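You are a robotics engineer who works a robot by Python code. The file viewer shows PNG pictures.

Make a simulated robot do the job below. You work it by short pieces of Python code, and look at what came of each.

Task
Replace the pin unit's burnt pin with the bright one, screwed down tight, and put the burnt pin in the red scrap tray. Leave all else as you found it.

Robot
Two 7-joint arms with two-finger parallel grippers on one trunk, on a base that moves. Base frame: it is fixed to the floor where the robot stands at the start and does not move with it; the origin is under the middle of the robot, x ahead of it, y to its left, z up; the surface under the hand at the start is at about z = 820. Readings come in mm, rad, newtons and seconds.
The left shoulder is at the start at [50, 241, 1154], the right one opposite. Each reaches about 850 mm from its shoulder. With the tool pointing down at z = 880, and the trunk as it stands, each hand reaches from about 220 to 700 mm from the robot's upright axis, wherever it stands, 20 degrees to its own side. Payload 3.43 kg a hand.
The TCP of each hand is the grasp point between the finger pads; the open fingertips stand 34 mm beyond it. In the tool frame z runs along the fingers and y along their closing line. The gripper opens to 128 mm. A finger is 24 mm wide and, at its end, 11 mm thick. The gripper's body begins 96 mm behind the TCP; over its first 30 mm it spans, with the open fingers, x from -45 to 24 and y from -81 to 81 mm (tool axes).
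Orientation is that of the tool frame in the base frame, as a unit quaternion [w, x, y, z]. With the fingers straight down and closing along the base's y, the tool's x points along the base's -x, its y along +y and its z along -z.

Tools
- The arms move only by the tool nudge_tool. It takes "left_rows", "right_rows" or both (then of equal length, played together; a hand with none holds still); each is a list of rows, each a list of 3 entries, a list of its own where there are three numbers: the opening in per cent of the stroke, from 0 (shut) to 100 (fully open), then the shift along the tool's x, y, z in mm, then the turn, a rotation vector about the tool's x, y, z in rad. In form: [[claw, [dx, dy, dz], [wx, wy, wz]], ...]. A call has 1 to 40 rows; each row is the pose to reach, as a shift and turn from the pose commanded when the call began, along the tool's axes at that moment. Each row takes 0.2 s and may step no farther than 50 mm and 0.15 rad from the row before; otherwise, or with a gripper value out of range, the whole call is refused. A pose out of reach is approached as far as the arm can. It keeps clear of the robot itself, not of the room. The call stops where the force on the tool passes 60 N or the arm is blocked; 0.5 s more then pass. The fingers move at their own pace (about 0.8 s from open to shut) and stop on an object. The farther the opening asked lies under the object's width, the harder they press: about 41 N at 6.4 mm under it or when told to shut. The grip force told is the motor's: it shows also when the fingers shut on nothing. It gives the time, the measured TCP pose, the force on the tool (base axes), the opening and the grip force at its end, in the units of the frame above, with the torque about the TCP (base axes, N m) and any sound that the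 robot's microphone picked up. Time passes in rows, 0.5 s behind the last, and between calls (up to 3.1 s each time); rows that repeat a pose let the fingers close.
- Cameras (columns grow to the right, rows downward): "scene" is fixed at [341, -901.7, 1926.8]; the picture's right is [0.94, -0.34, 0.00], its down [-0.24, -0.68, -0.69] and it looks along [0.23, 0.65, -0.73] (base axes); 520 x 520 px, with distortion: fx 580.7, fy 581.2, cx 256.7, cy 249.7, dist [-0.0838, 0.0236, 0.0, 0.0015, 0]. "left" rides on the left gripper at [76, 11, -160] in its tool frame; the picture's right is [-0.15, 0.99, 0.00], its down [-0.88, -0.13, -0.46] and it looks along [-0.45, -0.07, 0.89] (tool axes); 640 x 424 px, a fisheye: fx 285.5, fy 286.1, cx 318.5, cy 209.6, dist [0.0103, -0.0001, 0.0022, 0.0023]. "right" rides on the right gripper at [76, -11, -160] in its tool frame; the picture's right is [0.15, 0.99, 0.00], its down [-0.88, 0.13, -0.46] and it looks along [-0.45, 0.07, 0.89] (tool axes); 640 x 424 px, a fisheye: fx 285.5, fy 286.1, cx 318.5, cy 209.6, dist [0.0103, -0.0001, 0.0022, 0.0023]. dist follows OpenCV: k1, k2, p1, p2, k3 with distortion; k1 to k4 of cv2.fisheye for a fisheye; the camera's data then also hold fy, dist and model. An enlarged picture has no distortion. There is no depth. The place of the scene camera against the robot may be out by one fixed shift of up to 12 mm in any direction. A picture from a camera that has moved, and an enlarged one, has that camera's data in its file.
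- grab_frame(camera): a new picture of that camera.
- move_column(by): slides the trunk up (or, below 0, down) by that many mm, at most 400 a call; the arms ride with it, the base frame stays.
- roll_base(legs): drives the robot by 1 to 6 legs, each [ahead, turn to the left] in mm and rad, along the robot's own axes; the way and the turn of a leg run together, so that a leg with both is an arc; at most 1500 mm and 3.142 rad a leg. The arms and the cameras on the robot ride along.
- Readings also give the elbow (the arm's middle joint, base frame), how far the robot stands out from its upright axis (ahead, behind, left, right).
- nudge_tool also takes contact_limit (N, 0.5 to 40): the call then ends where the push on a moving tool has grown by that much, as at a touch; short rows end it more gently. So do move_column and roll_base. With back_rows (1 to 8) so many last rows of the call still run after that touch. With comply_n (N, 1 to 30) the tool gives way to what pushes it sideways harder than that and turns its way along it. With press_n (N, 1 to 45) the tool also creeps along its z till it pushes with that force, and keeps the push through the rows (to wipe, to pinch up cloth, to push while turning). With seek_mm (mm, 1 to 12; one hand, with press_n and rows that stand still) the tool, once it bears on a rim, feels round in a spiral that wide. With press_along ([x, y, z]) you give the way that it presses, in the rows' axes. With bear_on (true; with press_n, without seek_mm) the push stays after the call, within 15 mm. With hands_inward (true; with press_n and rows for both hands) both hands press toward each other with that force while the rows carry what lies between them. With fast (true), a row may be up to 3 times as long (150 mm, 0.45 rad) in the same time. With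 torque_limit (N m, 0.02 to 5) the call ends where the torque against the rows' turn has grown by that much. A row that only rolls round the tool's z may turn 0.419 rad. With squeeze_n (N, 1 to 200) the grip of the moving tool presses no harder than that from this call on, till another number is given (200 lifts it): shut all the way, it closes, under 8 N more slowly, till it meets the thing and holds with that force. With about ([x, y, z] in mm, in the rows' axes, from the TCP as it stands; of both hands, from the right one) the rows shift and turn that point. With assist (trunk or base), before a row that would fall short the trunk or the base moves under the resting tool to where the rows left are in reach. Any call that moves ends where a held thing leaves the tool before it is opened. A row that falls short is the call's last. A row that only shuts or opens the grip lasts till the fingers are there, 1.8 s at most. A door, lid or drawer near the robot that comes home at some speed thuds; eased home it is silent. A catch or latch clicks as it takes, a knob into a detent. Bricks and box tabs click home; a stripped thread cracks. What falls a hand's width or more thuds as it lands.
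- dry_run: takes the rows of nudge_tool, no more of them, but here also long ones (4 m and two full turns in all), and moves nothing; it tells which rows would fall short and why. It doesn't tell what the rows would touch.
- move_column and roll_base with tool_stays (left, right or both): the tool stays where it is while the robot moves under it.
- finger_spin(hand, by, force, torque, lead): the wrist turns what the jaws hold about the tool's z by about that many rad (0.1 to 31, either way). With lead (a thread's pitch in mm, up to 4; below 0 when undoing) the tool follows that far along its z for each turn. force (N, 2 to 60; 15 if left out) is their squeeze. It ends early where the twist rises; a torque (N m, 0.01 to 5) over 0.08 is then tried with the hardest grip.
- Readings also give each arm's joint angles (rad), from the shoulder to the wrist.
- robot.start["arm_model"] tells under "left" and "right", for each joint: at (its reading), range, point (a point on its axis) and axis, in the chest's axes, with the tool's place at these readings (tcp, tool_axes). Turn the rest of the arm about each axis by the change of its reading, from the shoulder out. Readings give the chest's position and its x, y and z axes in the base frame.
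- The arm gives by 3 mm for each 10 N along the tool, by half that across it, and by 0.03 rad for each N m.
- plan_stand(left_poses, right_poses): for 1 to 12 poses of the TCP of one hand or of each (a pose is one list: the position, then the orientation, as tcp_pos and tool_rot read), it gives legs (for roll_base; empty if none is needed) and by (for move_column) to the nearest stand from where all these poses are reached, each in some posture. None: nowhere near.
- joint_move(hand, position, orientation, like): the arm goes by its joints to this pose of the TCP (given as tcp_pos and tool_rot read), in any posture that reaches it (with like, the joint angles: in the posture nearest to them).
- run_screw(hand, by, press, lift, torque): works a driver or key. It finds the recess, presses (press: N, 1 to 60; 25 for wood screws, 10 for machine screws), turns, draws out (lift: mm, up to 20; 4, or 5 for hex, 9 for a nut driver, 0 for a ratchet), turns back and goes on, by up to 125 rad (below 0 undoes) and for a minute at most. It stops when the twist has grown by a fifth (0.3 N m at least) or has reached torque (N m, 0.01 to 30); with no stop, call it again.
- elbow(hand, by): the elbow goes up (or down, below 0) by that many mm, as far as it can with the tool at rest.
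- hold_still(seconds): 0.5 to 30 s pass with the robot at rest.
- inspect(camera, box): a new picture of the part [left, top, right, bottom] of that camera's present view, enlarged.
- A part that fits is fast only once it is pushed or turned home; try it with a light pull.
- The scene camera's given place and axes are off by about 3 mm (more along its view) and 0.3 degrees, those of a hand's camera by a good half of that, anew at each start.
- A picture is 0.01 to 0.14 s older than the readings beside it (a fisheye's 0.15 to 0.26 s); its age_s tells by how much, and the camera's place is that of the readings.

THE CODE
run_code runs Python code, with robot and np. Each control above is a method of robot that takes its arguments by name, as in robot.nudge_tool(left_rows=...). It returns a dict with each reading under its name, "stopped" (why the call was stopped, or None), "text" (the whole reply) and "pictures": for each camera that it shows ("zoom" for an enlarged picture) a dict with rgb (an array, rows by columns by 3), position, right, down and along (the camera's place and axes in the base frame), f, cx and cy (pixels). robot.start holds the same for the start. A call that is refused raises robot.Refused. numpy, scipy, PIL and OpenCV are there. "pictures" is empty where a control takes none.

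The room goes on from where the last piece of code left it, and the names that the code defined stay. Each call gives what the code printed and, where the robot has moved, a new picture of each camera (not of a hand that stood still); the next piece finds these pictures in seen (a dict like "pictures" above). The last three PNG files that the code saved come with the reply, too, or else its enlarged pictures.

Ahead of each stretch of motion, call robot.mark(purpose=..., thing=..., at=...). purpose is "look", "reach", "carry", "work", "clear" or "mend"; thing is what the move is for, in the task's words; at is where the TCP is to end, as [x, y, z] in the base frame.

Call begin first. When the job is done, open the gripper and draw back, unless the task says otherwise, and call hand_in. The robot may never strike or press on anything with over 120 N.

Request:
begin()

```text
The code runs in /workdir/runs/start0.
time_s: 0.0
left_tcp_pos: [341.9, 274.3, 1160.0]
left_tool_rot: [-0.001, 0.0, 1.0, 0.0]
left_wrist_force: [-0.2, 0.4, -0.6]
left_wrist_torque: [0.0, 0.01, 0.0]
left_grip_width: 127.9
left_gripper_force: 0.0
left_joint angles: [-0.197, 2.316, 0.675, 1.925, -0.756, 1.62, -2.429]
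left_elbow: [107.2, 459.3, 1364.1]
right_tcp_pos: [496.3, -445.0, 1046.1]
right_tool_rot: [0.0, 0.0, 1.0, 0.0]
right_wrist_force: [0.0, -0.5, -0.4]
right_wrist_torque: [-0.01, -0.01, 0.02]
right_grip_width: 127.9
right_gripper_force: 0.1
right_joint angles: [-0.674, 2.306, 0.492, 1.314, 2.192, -1.438, 0.12]
right_elbow: [200.1, -462.1, 1308.0]
trunk travel left (down, up): [-325.0, 76.0]
robot x, y, heading: [0.1, -1.9, 0.006]
stands out: [541.0, 280.0, 535.0, 535.0]
chest position: [0.2, 0.1, 1154.1]
chest axes: [[1.0, 0.0, 0.0], [0.0, 1.0, 0.0], [0.0, 0.0, 1.0]]
at 0 s; pictures: scene, right, left
```

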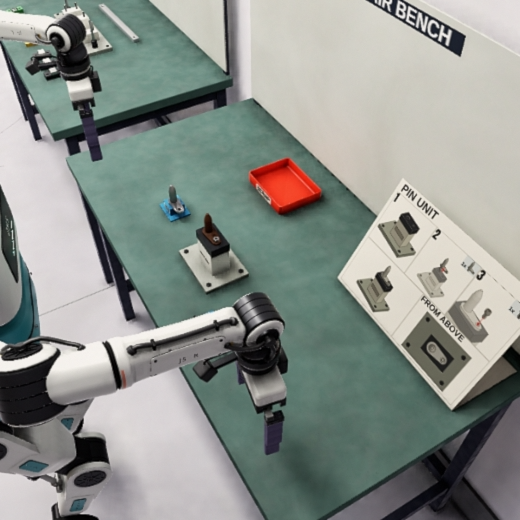

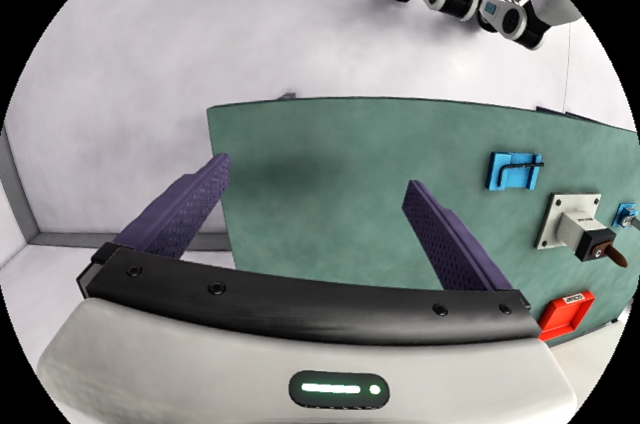

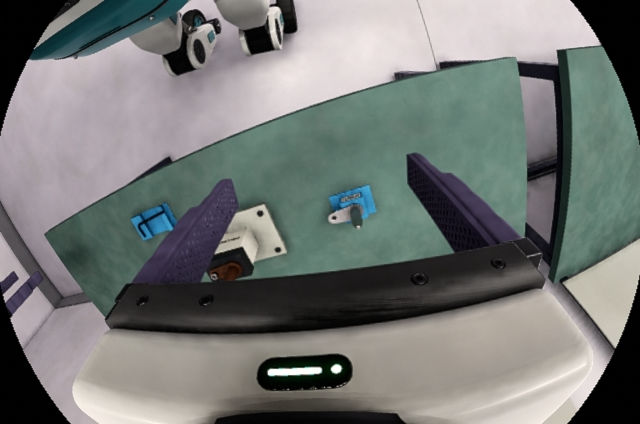

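```python
from PIL import Image
import cv2
def sv(p,name,scale=1):
    im=Image.fromarray(p['rgb'].astype(np.uint8))
    if scale!=1: im=im.resize((int(im.width*scale),int(im.height*scale)),Image.LANCZOS)
    im.save(name)
r=robot.inspect(camera='scene',box=[335,170,520,415]); z1=r['pictures']['zoom']; sv(z1,'a.png')
print({k:v for k,v in z1.items() if k!='rgb'}, z1['rgb'].shape)
r=robot.inspect(camera='scene',box=[150,175,260,295]); z2=r['pictures']['zoom']; sv(z2,'b.png')
r=robot.inspect(camera='right',box=[480,140,640,290]); z3=r['pictures']['zoom']; sv(z3,'c.png')
print(robot.start.keys())
print(robot.start['arm_model'])
```

```text
{'position': array([ 341. , -901.7, 1926.8]), 'right': array([ 0.9415, -0.3369,  0.    ]), 'down': array([-0.2447, -0.6837, -0.6875]), 'along': array([ 0.2317,  0.6473, -0.7262]), 'f': 1208.7, 'cx': -66.9, 'cy': 168.5, 'age_s': 0.106} (520, 520, 3)
dict_keys(['stopped', 'text', 'time_s', 'left_tcp_pos', 'left_tool_rot', 'left_wrist_force', 'left_wrist_torque', 'left_grip_width', 'left_gripper_force', 'left_joint angles', 'left_elbow', 'right_tcp_pos', 'right_tool_rot', 'right_wrist_force', 'right_wrist_torque', 'right_grip_width', 'right_gripper_force', 'right_joint angles', 'right_elbow', 'trunk travel left (down, up)', 'robot x, y, heading', 'stands out', 'chest position', 'chest axes', 'pictures', 'arm_model'])
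{'left': {'at': [-0.19792, 2.31623, 0.67597, 1.92457, -0.75573, 1.61932, -2.42932], 'range': [[-1.15192, 2.96706], [-0.40143, 2.56563], [-2.56563, 2.56563], [0.03491, 2.51327], [-2.86234, 2.86234], [-2.00713, 2.00713], [-3.00197, 3.00197]], 'point': [[50.0, 176.7, 0.0], [50.0, 241.1, 0.0], [62.4, 309.5, 61.8], [108.4, 460.5, 212.1], [189.5, 408.6, 231.3], [343.7, 275.5, 241.2], [343.7, 275.5, 186.2]], 'axis': [[0.0, -1.0, 0.0], [0.9805, 0.0, -0.1966], [-0.1333, -0.7348, -0.665], [0.5008, 0.5291, -0.685], [-0.7561, 0.6527, -0.0487], [0.6534, 0.757, 0.0], [-0.0001, 0.0001, 1.0]], 'slides': [False, False, False, False, False, False, False], 'tcp': [343.7, 275.5, 5.2], 'tool_axes': [[-1.0, -0.0002, -0.0001], [-0.0002, 1.0, -0.0001], [0.0001, -0.0001, -1.0]]}, 'right': {'at': [-0.67335, 2.30471, 0.49253, 1.31388, 2.19196, -1.43763, 0.11956], 'range': [[-1.15192, 2.96706], [-0.40143, 2.56563], [-2.56563, 2.56563], [0.03491, 2.51327], [-2.86234, 2.86234], [-2.00713, 2.00713], [-3.00197, 3.00197]], 'point': [[50.0, -176.8, 0.0], [50.0, -241.2, 0.0], [88.8, -310.2, 48.7], [197.6, -465.0, 156.8], [295.6, -469.7, 155.6], [496.3, -445.7, 128.5], [496.3, -445.6, 73.5]], 'axis': [[0.0, -1.0, 0.0], [-0.7817, 0.0, 0.6236], [0.4177, -0.7425, 0.5236], [0.0384, 0.5902, 0.8063], [0.9841, 0.1177, -0.133], [0.1187, -0.9929, -0.0006], [-0.0002, 0.0006, -1.0]], 'slides': [False, False, False, False, False, False, False], 'tcp': [496.3, -445.5, -107.5], 'tool_axes': [[-1.0, 0.0007, 0.0002], [0.0007, 1.0, 0.0006], [-0.0002, 0.0006, -1.0]]}}
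at 0 s; pictures: a.png, b.png, c.png
```

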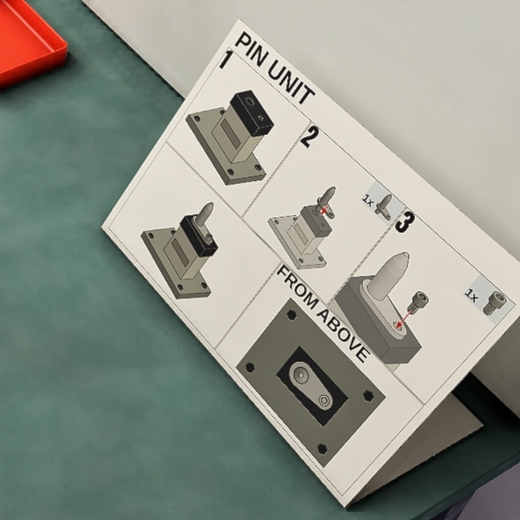

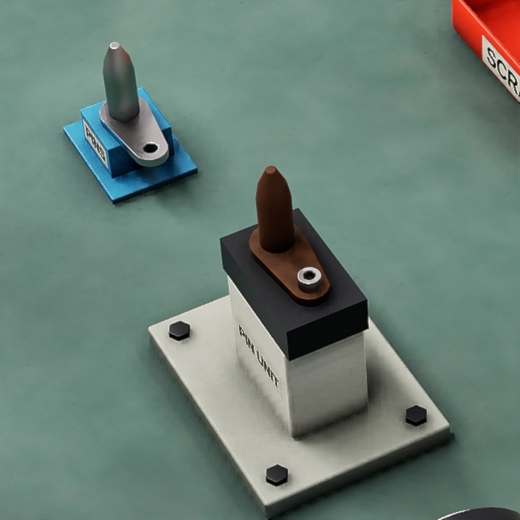

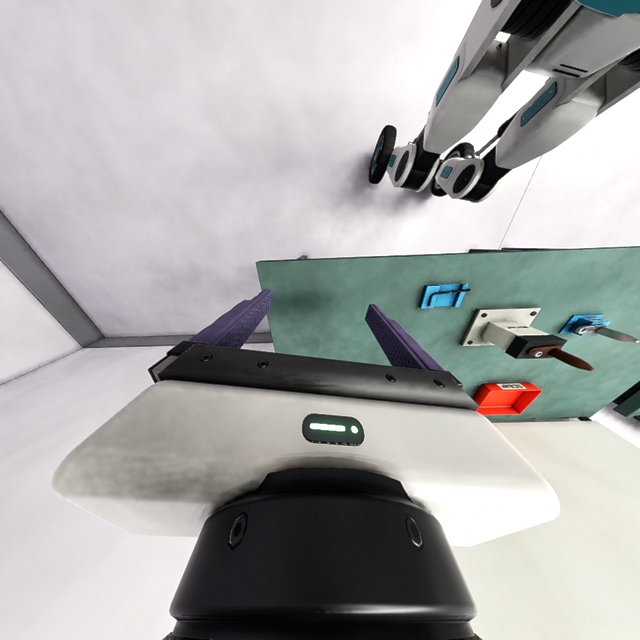

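```python
print({k:v for k,v in z3.items() if k!='rgb'}, z3['rgb'].shape)
for c in ['scene','left','right']:
    print(c,{k:v for k,v in robot.start['pictures'][c].items() if k!='rgb'})
r=robot.inspect(camera='scene',box=[430,250,520,350]); sv(r['pictures']['zoom'],'a.png',1.5)
r=robot.inspect(camera='right',box=[485,145,550,200]); z4=r['pictures']['zoom']; sv(z4,'b.png')
print({k:v for k,v in z4.items() if k!='rgb'}, z4['rgb'].shape)
r=robot.inspect(camera='left',box=[120,190,190,250]); z5=r['pictures']['zoom']; sv(z5,'c.png')
print({k:v for k,v in z5.items() if k!='rgb'}, z5['rgb'].shape)
```

```text
{'position': array([ 420.4, -455.6, 1206.7]), 'right': array([-0.1453,  0.9894,  0.001 ]), 'down': array([0.882 , 0.1291, 0.4532]), 'along': array([ 0.4483,  0.0667, -0.8914]), 'f': 149.2, 'cx': 319.8, 'cy': 319.8, 'age_s': 0.195} (640, 640, 3)
scene {'position': array([ 341. , -901.7, 1926.8]), 'right': array([ 0.9415, -0.3369,  0.    ]), 'down': array([-0.2447, -0.6837, -0.6875]), 'along': array([ 0.2317,  0.6473, -0.7262]), 'f': 580.7, 'cx': 256.7, 'cy': 249.7, 'fy': 581.2, 'dist': array([-0.0838,  0.0236,  0.    ,  0.0015,  0.    ]), 'model': 'radial', 'age_s': 0.106}
left {'position': array([ 269. ,  286.5, 1317.5]), 'right': array([ 1.469e-01,  9.892e-01, -4.000e-04]), 'down': array([ 0.8805, -0.1306,  0.4556]), 'along': array([ 0.4506, -0.0673, -0.8902]), 'f': 285.5, 'cx': 318.5, 'cy': 209.6, 'fy': 286.1, 'dist': array([ 0.0103, -0.0001,  0.0022,  0.0023]), 'model': 'fisheye', 'age_s': 0.219}
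right {'position': array([ 420.4, -455.6, 1206.7]), 'right': array([-0.1453,  0.9894,  0.001 ]), 'down': array([0.882 , 0.1291, 0.4532]), 'along': array([ 0.4483,  0.0667, -0.8914]), 'f': 285.5, 'cx': 318.5, 'cy': 209.6, 'fy': 286.1, 'dist': array([ 0.0103, -0.0001,  0.0022,  0.0023]), 'model': 'fisheye', 'age_s': 0.195}
{'position': array([ 420.4, -455.6, 1206.7]), 'right': array([-0.1453,  0.9894,  0.001 ]), 'down': array([0.882 , 0.1291, 0.4532]), 'along': array([ 0.4483,  0.0667, -0.8914]), 'f': 1574.2, 'cx': -1034.0, 'cy': 582.8, 'age_s': 0.195} (640, 640, 3)
{'position': array([ 269. ,  286.5, 1317.5]), 'right': array([ 1.469e-01,  9.892e-01, -4.000e-04]), 'down': array([ 0.8805, -0.1306,  0.4556]), 'along': array([ 0.4506, -0.0673, -0.8902]), 'f': 1815.6, 'cx': 1515.1, 'cy': 240.4, 'age_s': 0.219} (640, 640, 3)
at 0 s; pictures: a.png, b.png, c.png
```

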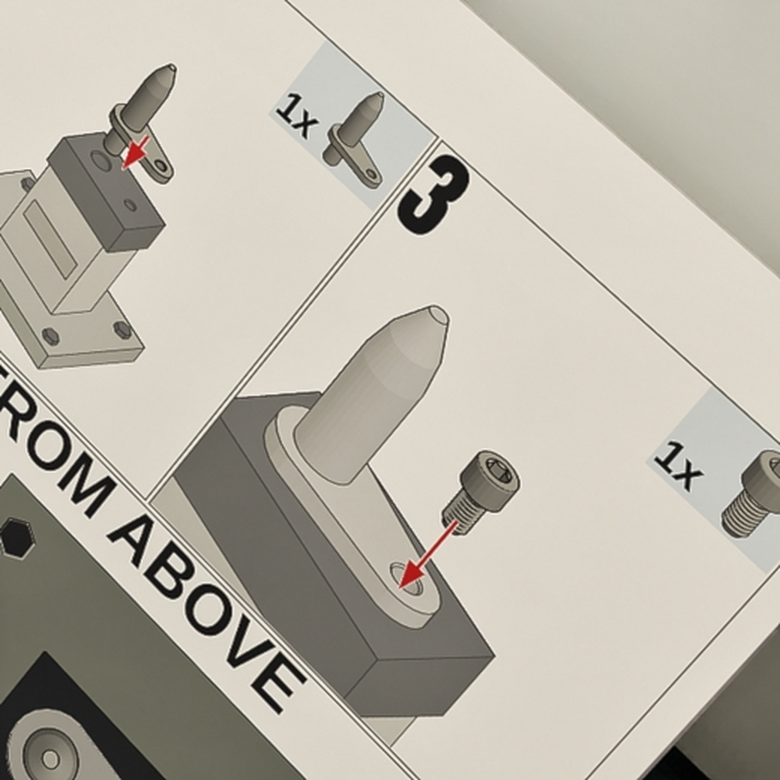

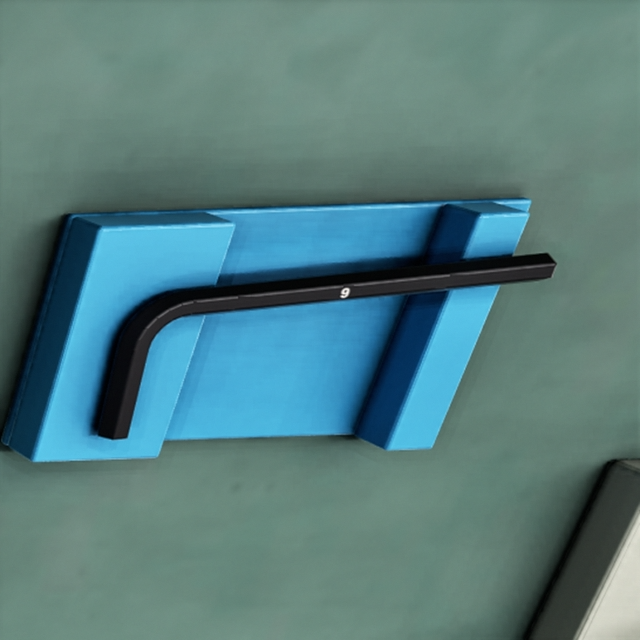

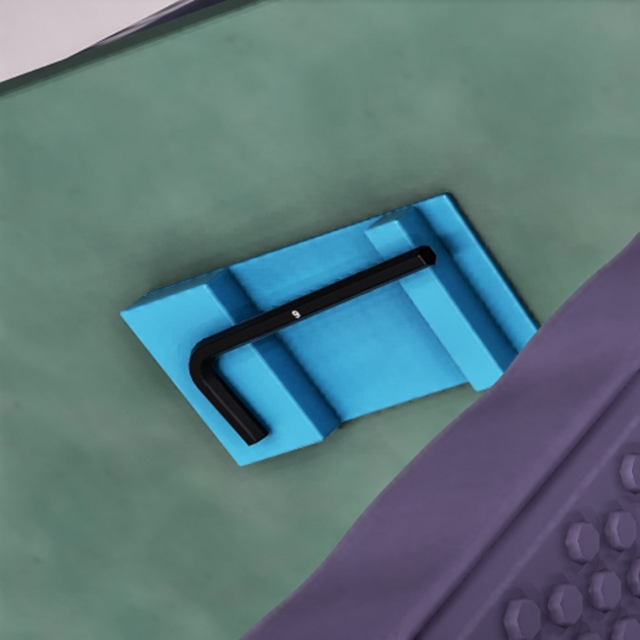

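```python
def zoom(cam,box,name=None,scale=1):
    p=robot.inspect(camera=cam,box=box)['pictures']['zoom']
    if name: sv(p,name,scale)
    return p
def ray(p,u,v):
    if 'dist' in p and p.get('model')=='fisheye':
        K=np.array([[p['f'],0,p['cx']],[0,p['fy'],p['cy']],[0,0,1.]])
        x,y=cv2.fisheye.undistortPoints(np.array([[[u,v]]],float),K,np.array(p['dist'],float))[0,0]
    elif 'dist' in p:
        K=np.array([[p['f'],0,p['cx']],[0,p['fy'],p['cy']],[0,0,1.]])
        x,y=cv2.undistortPoints(np.array([[[u,v]]],float),K,np.array(p['dist'],float))[0,0]
    else:
        x=(u-p['cx'])/p['f']; y=(v-p['cy'])/p['f']
    d=np.array(p['along'])+x*np.array(p['right'])+y*np.array(p['down'])
    return np.array(p['position'],float),d/np.linalg.norm(d)
def tri(*obs):
    A=np.zeros((3,3));b=np.zeros(3);rs=[]
    for p,u,v in obs:
        o,d=ray(p,u,v);M=np.eye(3)-np.outer(d,d);A+=M;b+=M@o;rs.append((o,M))
    X=np.linalg.solve(A,b)
    return X.round(1),[round(float(np.linalg.norm(M@(X-o))),1) for o,M in rs]
def onz(p,u,v,z):
    o,d=ray(p,u,v);return (o+d*(z-o[2])/d[2]).round(1)
def proj(p,X):
    d=np.array(X,float)-p['position'];x=d@p['right'];y=d@p['down'];z=d@p['along']
    if 'dist' in p and p.get('model')=='fisheye':
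        K=np.array([[p['f'],0,p['cx']],[0,p['fy'],p['cy']],[0,0,1.]])
        return cv2.fisheye.distortPoints(np.array([[[x/z,y/z]]]),K,np.array(p['dist'],float))[0,0]
    if 'dist' in p:
        K=np.array([[p['f'],0,p['cx']],[0,p['fy'],p['cy']],[0,0,1.]])
        return cv2.projectPoints(np.array([[x,y,z]]),np.zeros(3),np.zeros(3),K,np.array(p['dist'],float))[0][0,0]
    return np.array([p['cx']+p['f']*x/z,p['cy']+p['f']*y/z])
zRu=zoom('right',[570,220,635,280],'a.png')
zLu=zoom('left',[200,220,270,290],'b.png')
zSu=zoom('scene',[182,205,242,265],'c.png')
```

```text
at 0 s; pictures: a.png, b.png, c.png
```

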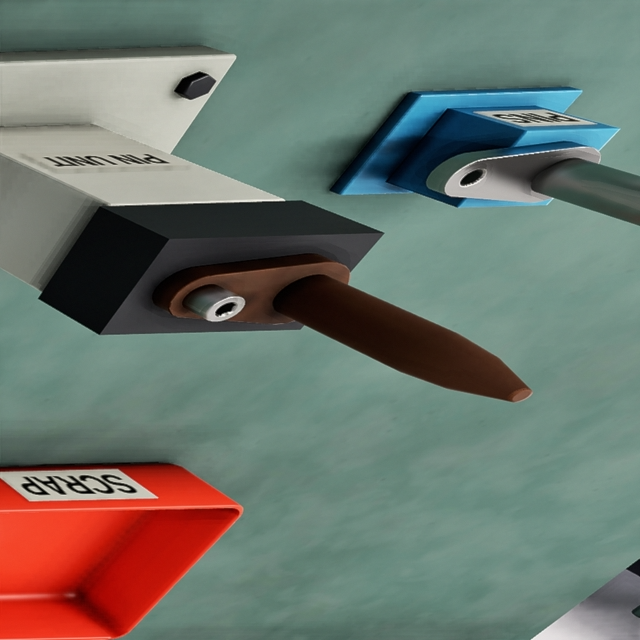

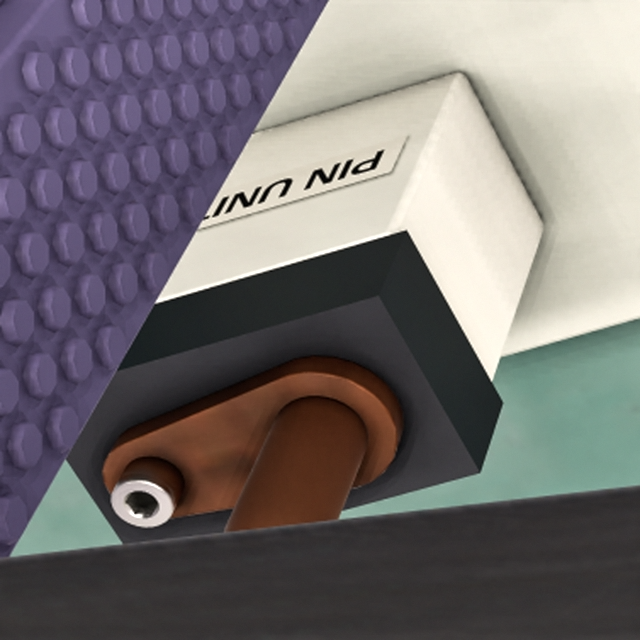

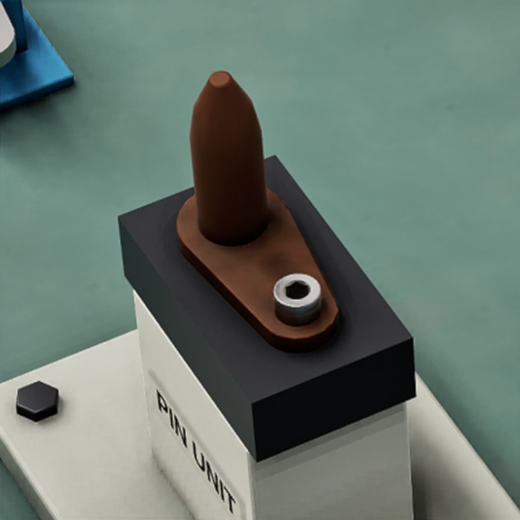

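```python
zLn=zoom('left',[320,178,380,238],'a.png')
zSn=zoom('scene',[152,178,200,226],'b.png')
zSt=zoom('scene',[240,145,330,235],'c.png')
```

```text
at 0 s; pictures: a.png, b.png, c.png
```

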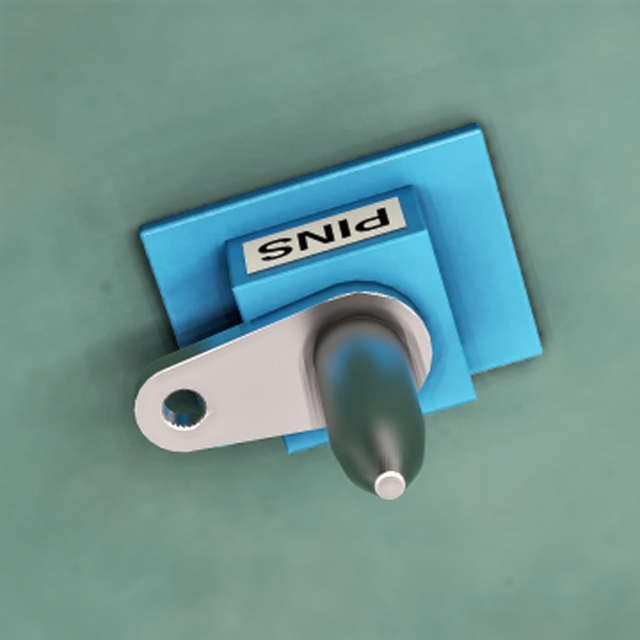

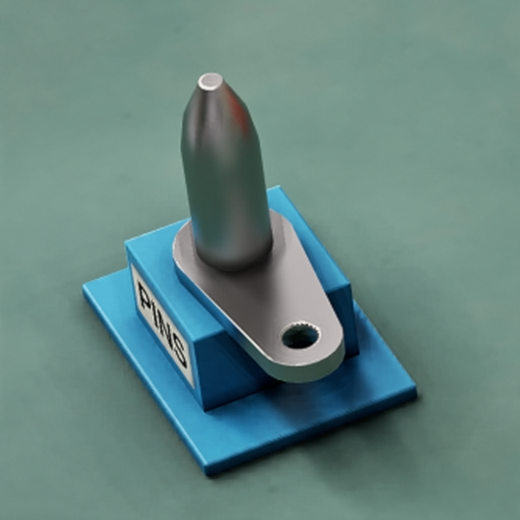

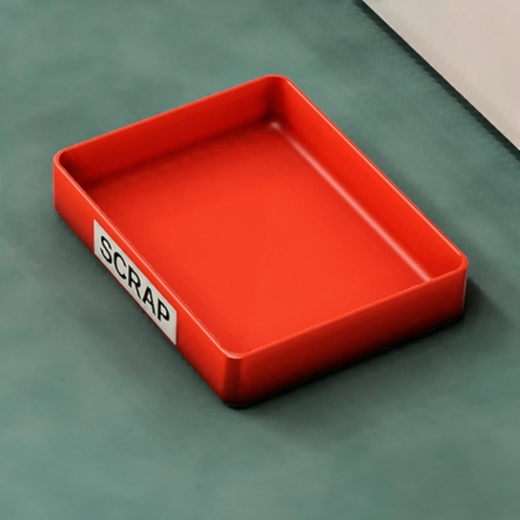

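```python
print('screw top',tri((zRu,226,309),(zLu,141,503),(zSu,297,290)), tri((zRu,226,309),(zLu,141,503)))
print('old pin tip',tri((zRu,520,395),(zSu,220,78)))
print('block corner front-left(+y,-x)',tri((zRu,383,233),(zLu,380,296),(zSu,119,216)),tri((zRu,383,233),(zLu,380,296)))
print('block corner (-y,-x)',tri((zRu,168,238),(zSu,252,403)))
print('block corner (-y,+x)',tri((zRu,101,334),(zSu,413,337)))
print('block corner (+y,+x)',tri((zLu,480,472),(zSu,276,156)))
print('new tip',tri((zLn,390,485),(zSn,210,81)))
print('new hole',tri((zLn,184,409),(zSn,301,335),(zRu,473,178)), tri((zLn,184,409),(zRu,473,178)))
print('new holder top corner',tri((zLn,427,230),(zSn,125,242),(zRu,620,127)))
print('holder base corner',tri((zLn,480,125),(zSn,83,286),(zRu,581,90)))
print('key long end',tri((z4,553,265),(z5,430,256)))
print('key short end',tri((z4,114,432),(z5,258,436)))
print('key 6',tri((z4,345,293),(z5,296,314)))
print('rest corner',tri((z4,32,461),(z5,241,465)),tri((z4,100,226),(z5,121,313)),tri((z4,235,224),(z5,208,284)),tri((z4,158,457),(z5,323,441)))
print('rest2',tri((z4,478,216),(z5,366,231)),tri((z4,388,450),(z5,476,390)))
print('tray corner',tri((zRu,241,509),(zSt,56,156)))
for uv in [(56,156),(275,76),(466,262),(232,358)]: print(onz(zSt,*uv,850))
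```

```text
screw top (array([569.8,  49.6, 943.2]), [8.4, 3.2, 9.4]) (array([563.8,  54.1, 947.4]), [1.1, 1.1])
old pin tip (array([ 559.1,   69.9, 1003.4]), [7.2, 7.2])
block corner front-left(+y,-x) (array([534. , 108.3, 929.4]), [8.4, 3.2, 9.6]) (array([528.1, 112.4, 934. ]), [0.6, 0.6])
block corner (-y,-x) (array([544.7,   4.1, 946.9]), [7.5, 7.5])
block corner (-y,+x) (array([593.8,  18.3, 943.1]), [8.3, 8.3])
block corner (+y,+x) (array([589.5, 115.4, 920.7]), [2.8, 2.8])
new tip (array([528.5, 318.9, 898.4]), [2.7, 2.7])
new hole (array([528.6, 276.2, 856.2]), [3.3, 10.6, 8.6]) (array([522.2, 277.9, 862. ]), [0.2, 0.2])
new holder top corner (array([495.4, 332.8, 850.4]), [3.3, 10.9, 8.6])
holder base corner (array([484.6, 349.1, 824.5]), [3.8, 11.1, 8.5])
key long end (array([467.4, -68.3, 840.8]), [0.9, 0.9])
key short end (array([ 521.9, -149.9,  838.6]), [0.1, 0.1])
key 6 (array([ 480. , -115.2,  842.4]), [0.3, 0.3])
rest corner (array([ 533.4, -163.8,  834.9]), [0.1, 0.1]) (array([ 474.9, -174.4,  834.6]), [0.7, 0.7]) (array([ 469.5, -143.1,  834.9]), [0.4, 0.4]) (array([ 527.8, -133.1,  835.7]), [0.2, 0.2])
rest2 (array([459.3, -87.6, 835.5]), [0.4, 0.4]) (array([517. , -77.1, 836.4]), [0.2, 0.2])
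tray corner (array([758. , 350.1, 863.4]), [9.0, 9.0])
[770.9 360.6 850. ]
[900.1 384.2 850. ]
[933.5 215.2 850. ]
[799.9 188.8 850. ]
at 0 s; pictures: none, as the robot has not moved
```

```python
pairs=[(((zRu,226,309),(zLu,141,503)),(zSu,297,290)),
(((zRu,383,233),(zLu,380,296)),(zSu,119,216)),
(((zLn,184,409),(zRu,473,178)),(zSn,301,335)),
(((zLn,427,230),(zRu,620,127)),(zSn,125,242)),
(((zLn,480,125),(zRu,581,90)),(zSn,83,286))]
A=np.zeros((3,3));b=np.zeros(3)
for hs,s in pairs:
    X,e=tri(*hs);o,d=ray(*s);M=np.eye(3)-np.outer(d,d);print(X,e,(M@(X-o)).round(1));A+=M;b+=M@(X-o)
sh=np.linalg.solve(A+0.02*np.eye(3),b);print(sh)
def fixs(p):
    q=dict(p);q['position']=np.array(p['position'])+sh;return q
zSu2,zSn2,zSt2=fixs(zSu),fixs(zSn),fixs(zSt)
print('screw top',tri((zRu,226,309),(zLu,141,503),(zSu2,297,290)))
print('old pin tip',tri((zRu,520,395),(zSu2,220,78)))
print('block (+y,-x)',tri((zRu,383,233),(zLu,380,296),(zSu2,119,216)))
for n,uv in [('-y-x',(252,403)),('-y+x',(413,337)),('+y+x',(276,156)),('+y-x',(119,216))]: print(n,onz(zSu2,*uv,934))
for uv in [(168,238),(101,334),(383,233)]: print(onz(zRu,*uv,934))
print('new tip',tri((zLn,390,485),(zSn2,210,81)))
print('new hole',tri((zLn,184,409),(zSn2,301,335),(zRu,473,178)))
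print('tray corner',tri((zRu,241,509),(zSt2,56,156)))
for uv in [(56,156),(275,76),(466,262),(232,358)]: print(onz(zSt2,*uv,850))
```

```text
[563.8  54.1 947.4] [1.1, 1.1] [-13.3  10.    6.4]
[528.1 112.4 934. ] [0.6, 0.6] [-13.4   9.6   7. ]
[522.2 277.9 862. ] [0.2, 0.2] [-14.6   9.1   7.3]
[489.2 334.  856.3] [0.4, 0.4] [-14.7   8.7   7.6]
[478.4 350.2 830.7] [0.1, 0.1] [-15.    8.8   7.8]
[-14.49452886   7.27393601   9.02267317]
screw top (array([563.6,  54.1, 947.4]), [1.2, 0.9, 0.4])
old pin tip (array([556.4,  92.4, 995.8]), [0.9, 0.9])
block (+y,-x) (array([527.8, 112.3, 934. ]), [0.8, 0.4, 0.5])
-y-x [542.1  29.3 934. ]
-y+x [591.4  38.4 934. ]
+y+x [576.5 120.6 934. ]
+y-x [527.4 112.1 934. ]
[543.4  29.5 934. ]
[592.5  39.6 934. ]
[528.7 113.2 934. ]
new tip (array([514.4, 316.7, 917.3]), [0.4, 0.4])
new hole (array([522.4, 277.9, 862. ]), [0.3, 0.3, 0.1])
tray corner (array([756.5, 369.1, 858.1]), [0.4, 0.4])
[760.  378.4 850. ]
[890.3 402.3 850. ]
[924.  231.8 850. ]
[789.3 205.2 850. ]
at 0 s; pictures: none, as the robot has not moved
```

```python
zk1=zoom('right',[486,152,520,192],'a.png',1.5)
zk2=zoom('left',[130,208,165,243],'b.png',1.5)
zf=zoom('scene',[235,375,315,460],'c.png',1.5)
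S0=fixs(robot.start['pictures']['scene']);L0=robot.start['pictures']['left'];R0=robot.start['pictures']['right']
for uv in [(67,158),(253,98),(262,515),(140,290)]: print('table',onz(S0,*uv,820))
print(tri((R0,207,108),(L0,45,232)))
print('plate corner',tri((z4,530,200),(z5,447,194)))
```

```text
table [252.9 676.6 820. ]
table [919.1 800.5 820. ]
table [ 461.5 -545.6  820. ]
table [361.9  68.1 820. ]
(array([ 482.5, -610.4,  802.6]), [0.7, 0.7])
plate corner (array([455.1, -66.6, 824.7]), [0.6, 0.6])
at 0 s; pictures: a.png, b.png, c.png
```

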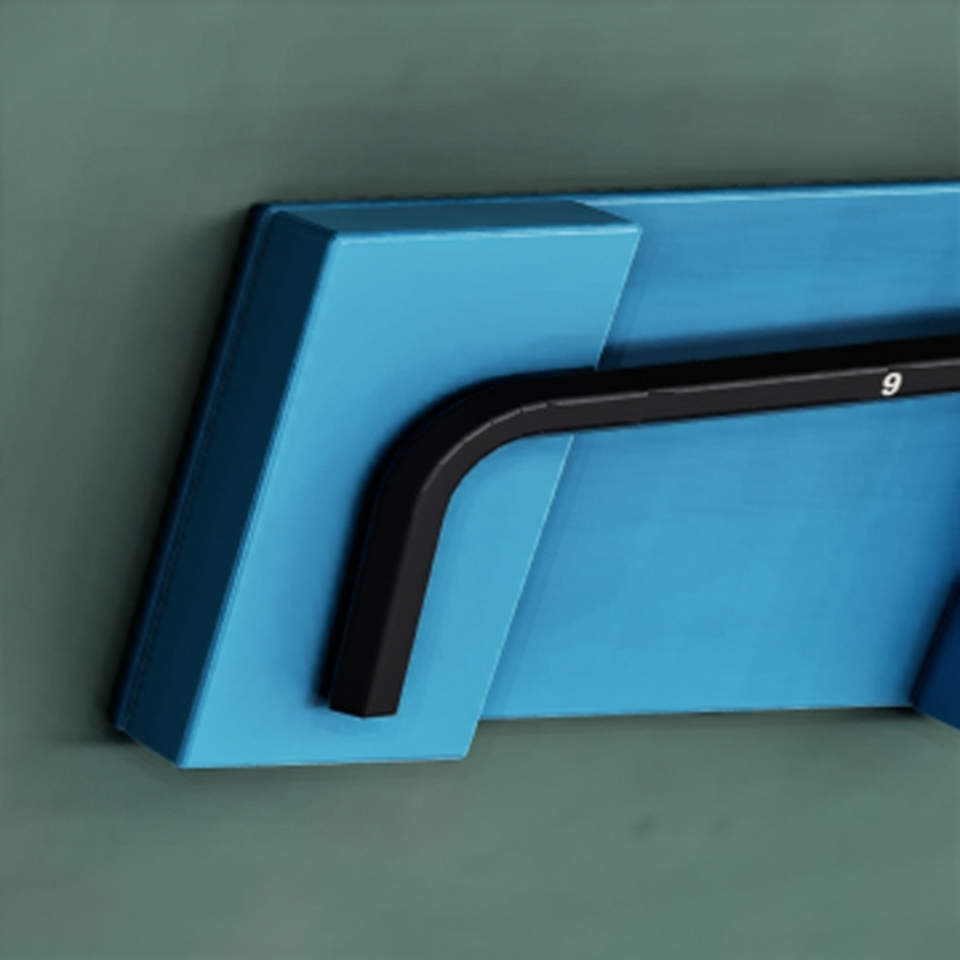

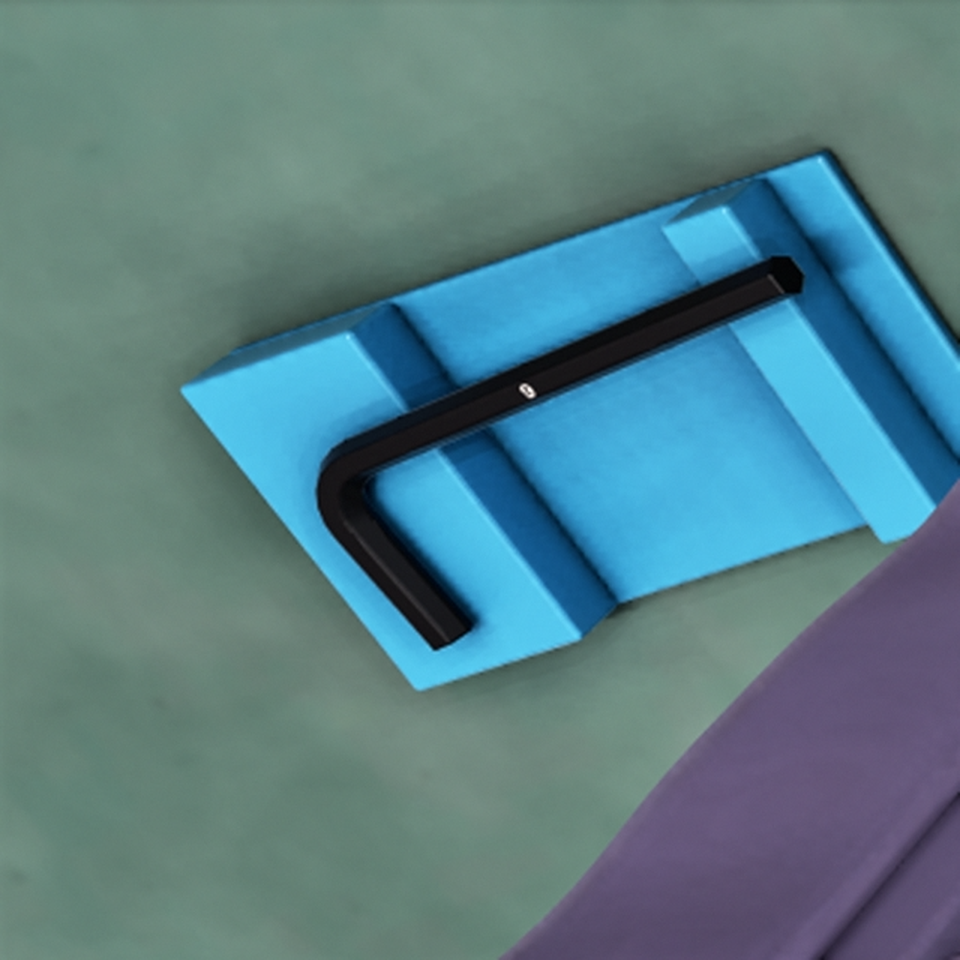

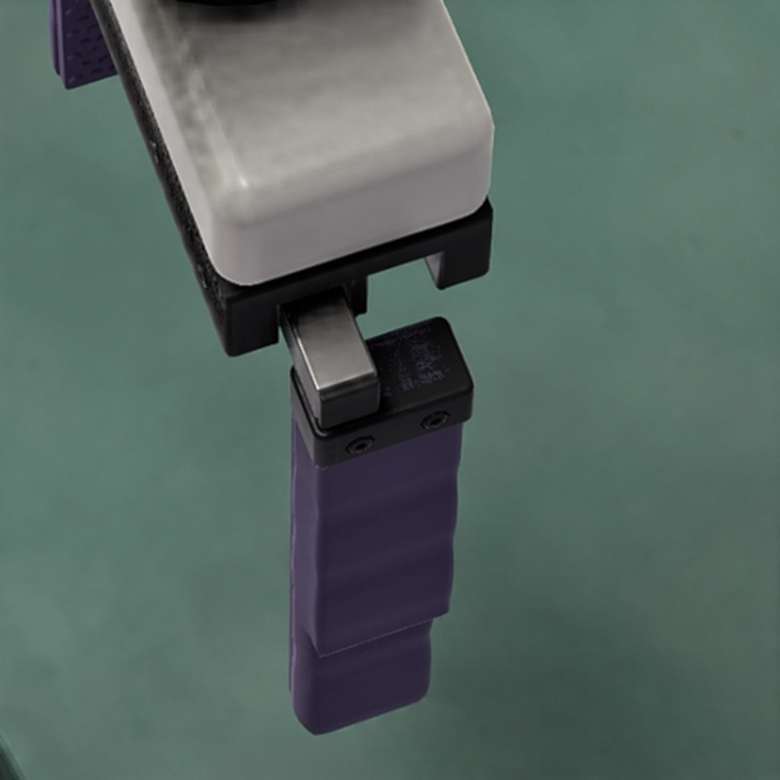

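```python
from scipy.spatial.transform import Rotation as Rot, Slerp
def overlay(p,polys,name,scale=1.5,pts=[],gain=1.0):
    im=cv2.resize(np.clip(255*(p['rgb']/255.)**(1/gain),0,255).astype(np.uint8),None,fx=scale,fy=scale,interpolation=cv2.INTER_CUBIC)
    for P in polys:
        q=np.array([(proj(p,X)+0.5)*scale-0.5 for X in P])
        cv2.polylines(im,[np.round(q*16).astype(np.int32)],False,(255,255,0),1,cv2.LINE_AA,4)
    for X in pts:
        q=(proj(p,X)+0.5)*scale-0.5
        cv2.circle(im,tuple(np.round(q*16).astype(int)),40,(255,0,0),-1,cv2.LINE_AA,4)
    Image.fromarray(im).save(name)
def keymodel(B,L,S,ll=93,ls=35):
    N=np.cross(S,L);r=3.464
    hl=[B+L*ll+r*(np.cos(a)*S+np.sin(a)*N) for a in np.arange(7)*np.pi/3]
    hs=[B+S*ls+r*(np.cos(a)*L+np.sin(a)*N) for a in np.arange(7)*np.pi/3]
    P=[hl,hs]
    for k in range(6):
        P.append([hl[k],hl[k]-L*(ll-12)]);P.append([hs[k],hs[k]-S*(ls-12)])
    return P
s=1.5
print('short end top -L',tri((zk1,365/s,717/s),(zk2,434/s,650/s)))
print('short end top +L',tri((zk1,398/s,713/s),(zk2,452/s,645/s)))
print('long end top +S',tri((z4,550,277),(zk2,785/s,294/s)))
print('long end top -S',tri((z4,556,264),(zk2,768/s,275/s)))
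print('6',tri((zk1,891/s,384/s),(zk2,527/s,391/s)))
print('sup',tri((zk1,640/s,227/s),(zk2,350/s,335/s)),tri((zk1,575/s,203/s),(zk2,397/s,303/s)))
print(onz(zk2,365/s,462/s,841.5),onz(zk2,785/s,294/s,841.5),onz(zk1,600/s,420/s,841.5),onz(zk1,950/s,393/s,841.5))
```

```text
short end top -L (array([ 522.9, -151.6,  841.7]), [0.1, 0.1])
short end top +L (array([ 522.2, -148.3,  841.8]), [0.2, 0.2])
long end top +S (array([469.6, -69.3, 842.5]), [0.5, 0.5])
long end top -S (array([466.2, -70.3, 842.9]), [0.3, 0.3])
6 (array([ 480. , -115.3,  842.4]), [0.3, 0.3])
sup (array([ 469.5, -143.6,  835.4]), [0.6, 0.6]) (array([ 469.6, -143. ,  824.9]), [0.6, 0.6])
[ 488.9 -146.4  841.5] [470.6 -70.1 841.5] [ 487.9 -142.8  841.5] [ 479.9 -107.9  841.5]
at 0 s; pictures: none, as the robot has not moved
```

```python
a=np.radians(14.3);Lk=np.array([-np.sin(a),np.cos(a),0]);Sk=np.array([np.cos(a),np.sin(a),0]);Bk=np.array([490.6,-158.2,838.9])
overlay(z4,keymodel(Bk,Lk,Sk,91.5,33),'a.png',gain=1.6);overlay(zk2,keymodel(Bk,Lk,Sk,91.5,33),'b.png',gain=1.6)
zs1=zoom('left',[207,266,225,284]);sv(zs1,'c.png')
def Rq(q): return Rot.from_quat([q[1],q[2],q[3],q[0]]).as_matrix()
def qR(R):
    q=Rot.from_matrix(R).as_quat();return [q[3],q[0],q[1],q[2]]
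def Rz(a): return Rot.from_rotvec([0,0,a]).as_matrix()
def Rv(v): return Rot.from_rotvec(v).as_matrix()
DOWN=np.diag([-1.,1,-1])
for tilt in [0,30,45]:
    R=Rv([0,-np.radians(tilt),0])@DOWN
    r=robot.plan_stand(left_poses=[[815,300,880]+qR(R),[563,54,975]+qR(DOWN),[514,317,910]+qR(DOWN)]);print(tilt,r['text'] if r else r)
```

```text
0 legs: [[150.0, 0.0], [0.0, -0.524]]
by: 0.0
30 legs: [[0.0, -0.321], [237.2, 0.0], [0.0, 0.321]]
by: 0.0
45 legs: [[150.0, 0.0]]
by: 0.0
at 0 s; pictures: scene, a.png, b.png, c.png
```

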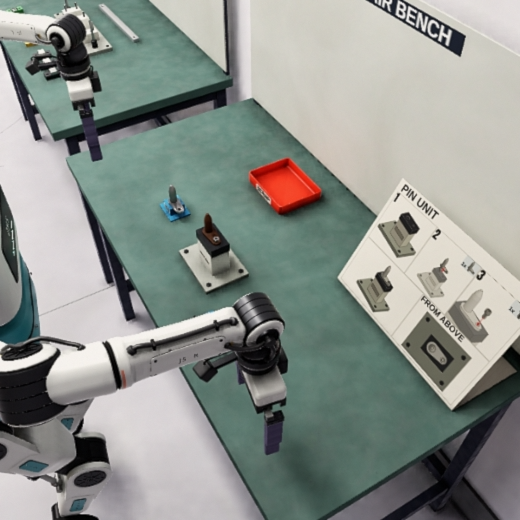

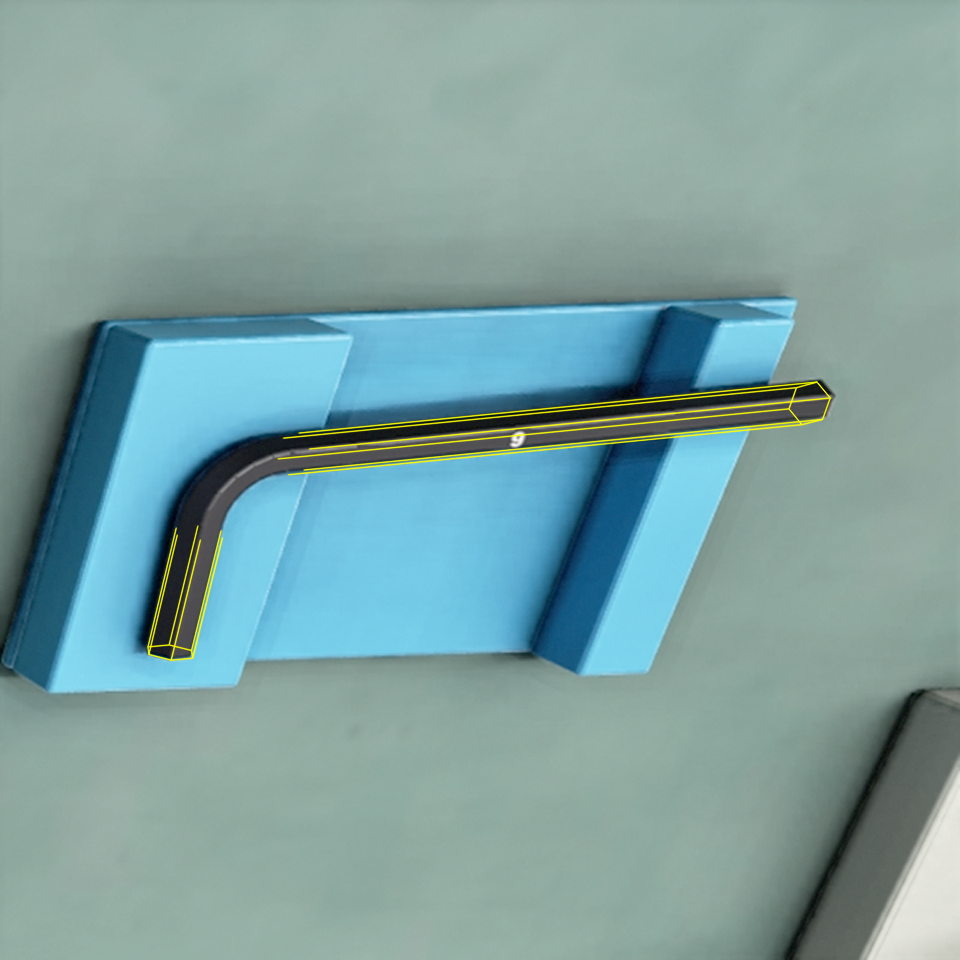

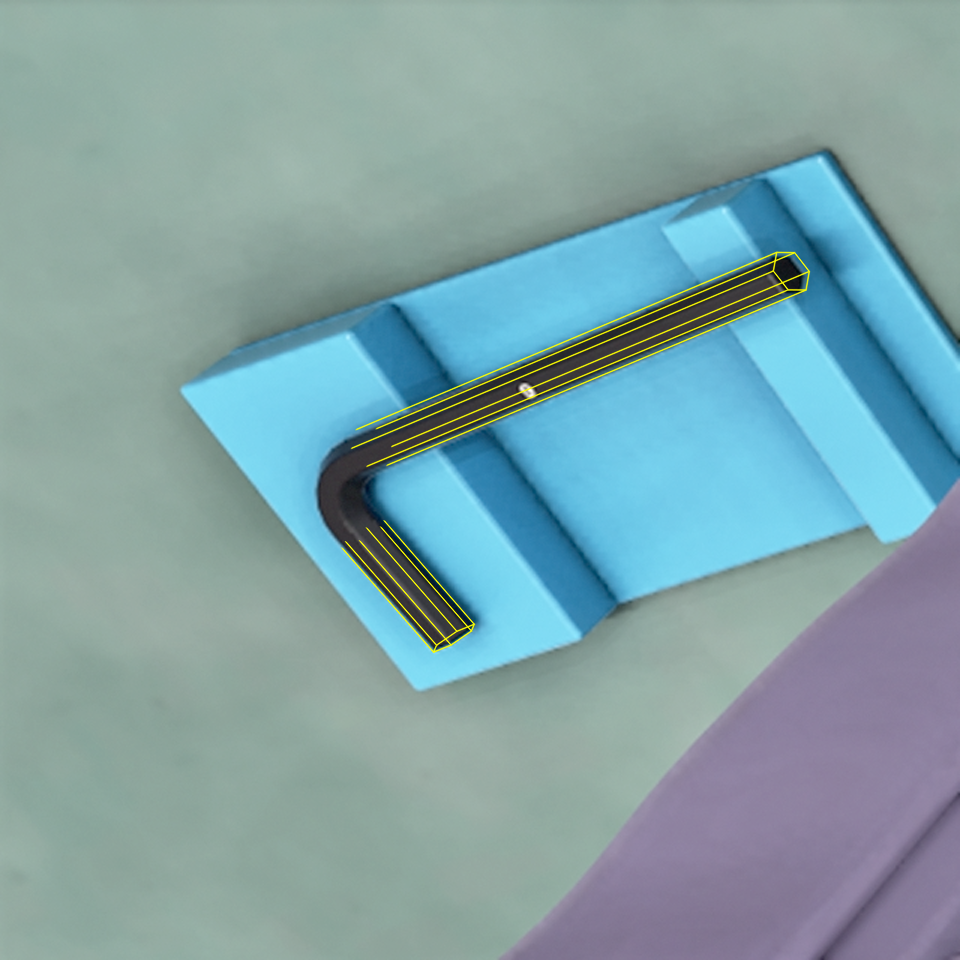

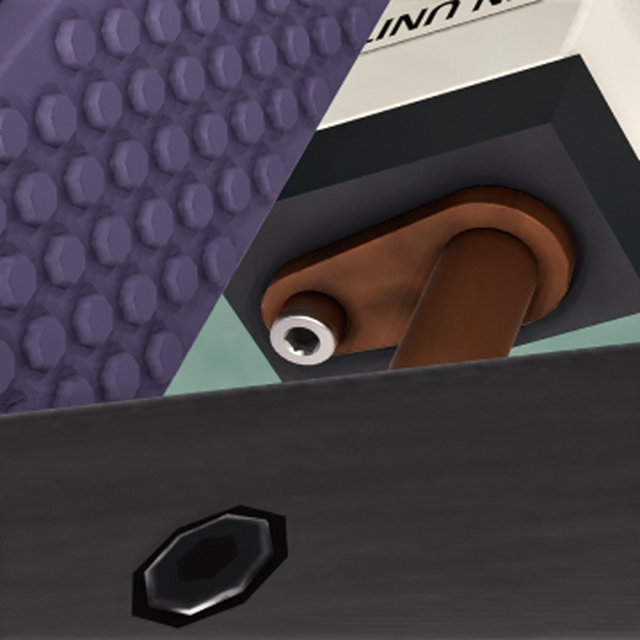

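```python
def ortho(p,C,half=10,n=400,ex=(0,-1,0),ey=(-1,0,0),gain=1.0):
    # picture right = ex, picture down = ey  (default: view from above, x up, y left)
    g=(np.arange(n)+0.5)/n*2*half-half
    U,V=np.meshgrid(g,g);X=np.array(C,float)+U[...,None]*np.array(ex,float)+V[...,None]*np.array(ey,float)
    d=X-p['position'];z=d@p['along'];u=p['cx']+p['f']*(d@p['right'])/z;v=p['cy']+p['f']*(d@p['down'])/z
    im=cv2.remap(p['rgb'].astype(np.uint8),u.astype(np.float32),v.astype(np.float32),cv2.INTER_CUBIC)
    return np.clip(255*(im/255.)**(1/gain),0,255).astype(np.uint8)
def hexdraw(im,half,ang,c=(0,0),r=3.55,R=6.5):
    n=im.shape[0];k=n/2/half;im=im.copy()
    P=np.array([[n/2-k*(c[1]+r*np.sin(ang+i*np.pi/3)),n/2-k*(c[0]+r*np.cos(ang+i*np.pi/3))] for i in range(7)])
    cv2.polylines(im,[np.round(P).astype(np.int32)],False,(255,255,0),1,cv2.LINE_AA)
    cv2.circle(im,(int(n/2-k*c[1]),int(n/2-k*c[0])),int(k*R),(0,255,255),1,cv2.LINE_AA);return im
zs2=fixs(zoom('scene',[210,232,222,244]))
c1=onz(zLu,141,503,947.4);c2=onz(zSu2,297,290,947.4);c3=onz(zRu,226,309,947.4)
ims=[ortho(zs1,c1),ortho(zs2,c2),ortho(zRu,c3)]
Image.fromarray(np.hstack(ims)).save('a.png')
Image.fromarray(np.hstack([ortho(zLu,[559,75,940],55,500),ortho(zLn,[518,300,862],55,500)])).save('b.png')
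```

```text
at 0 s; pictures: a.png, b.png
```

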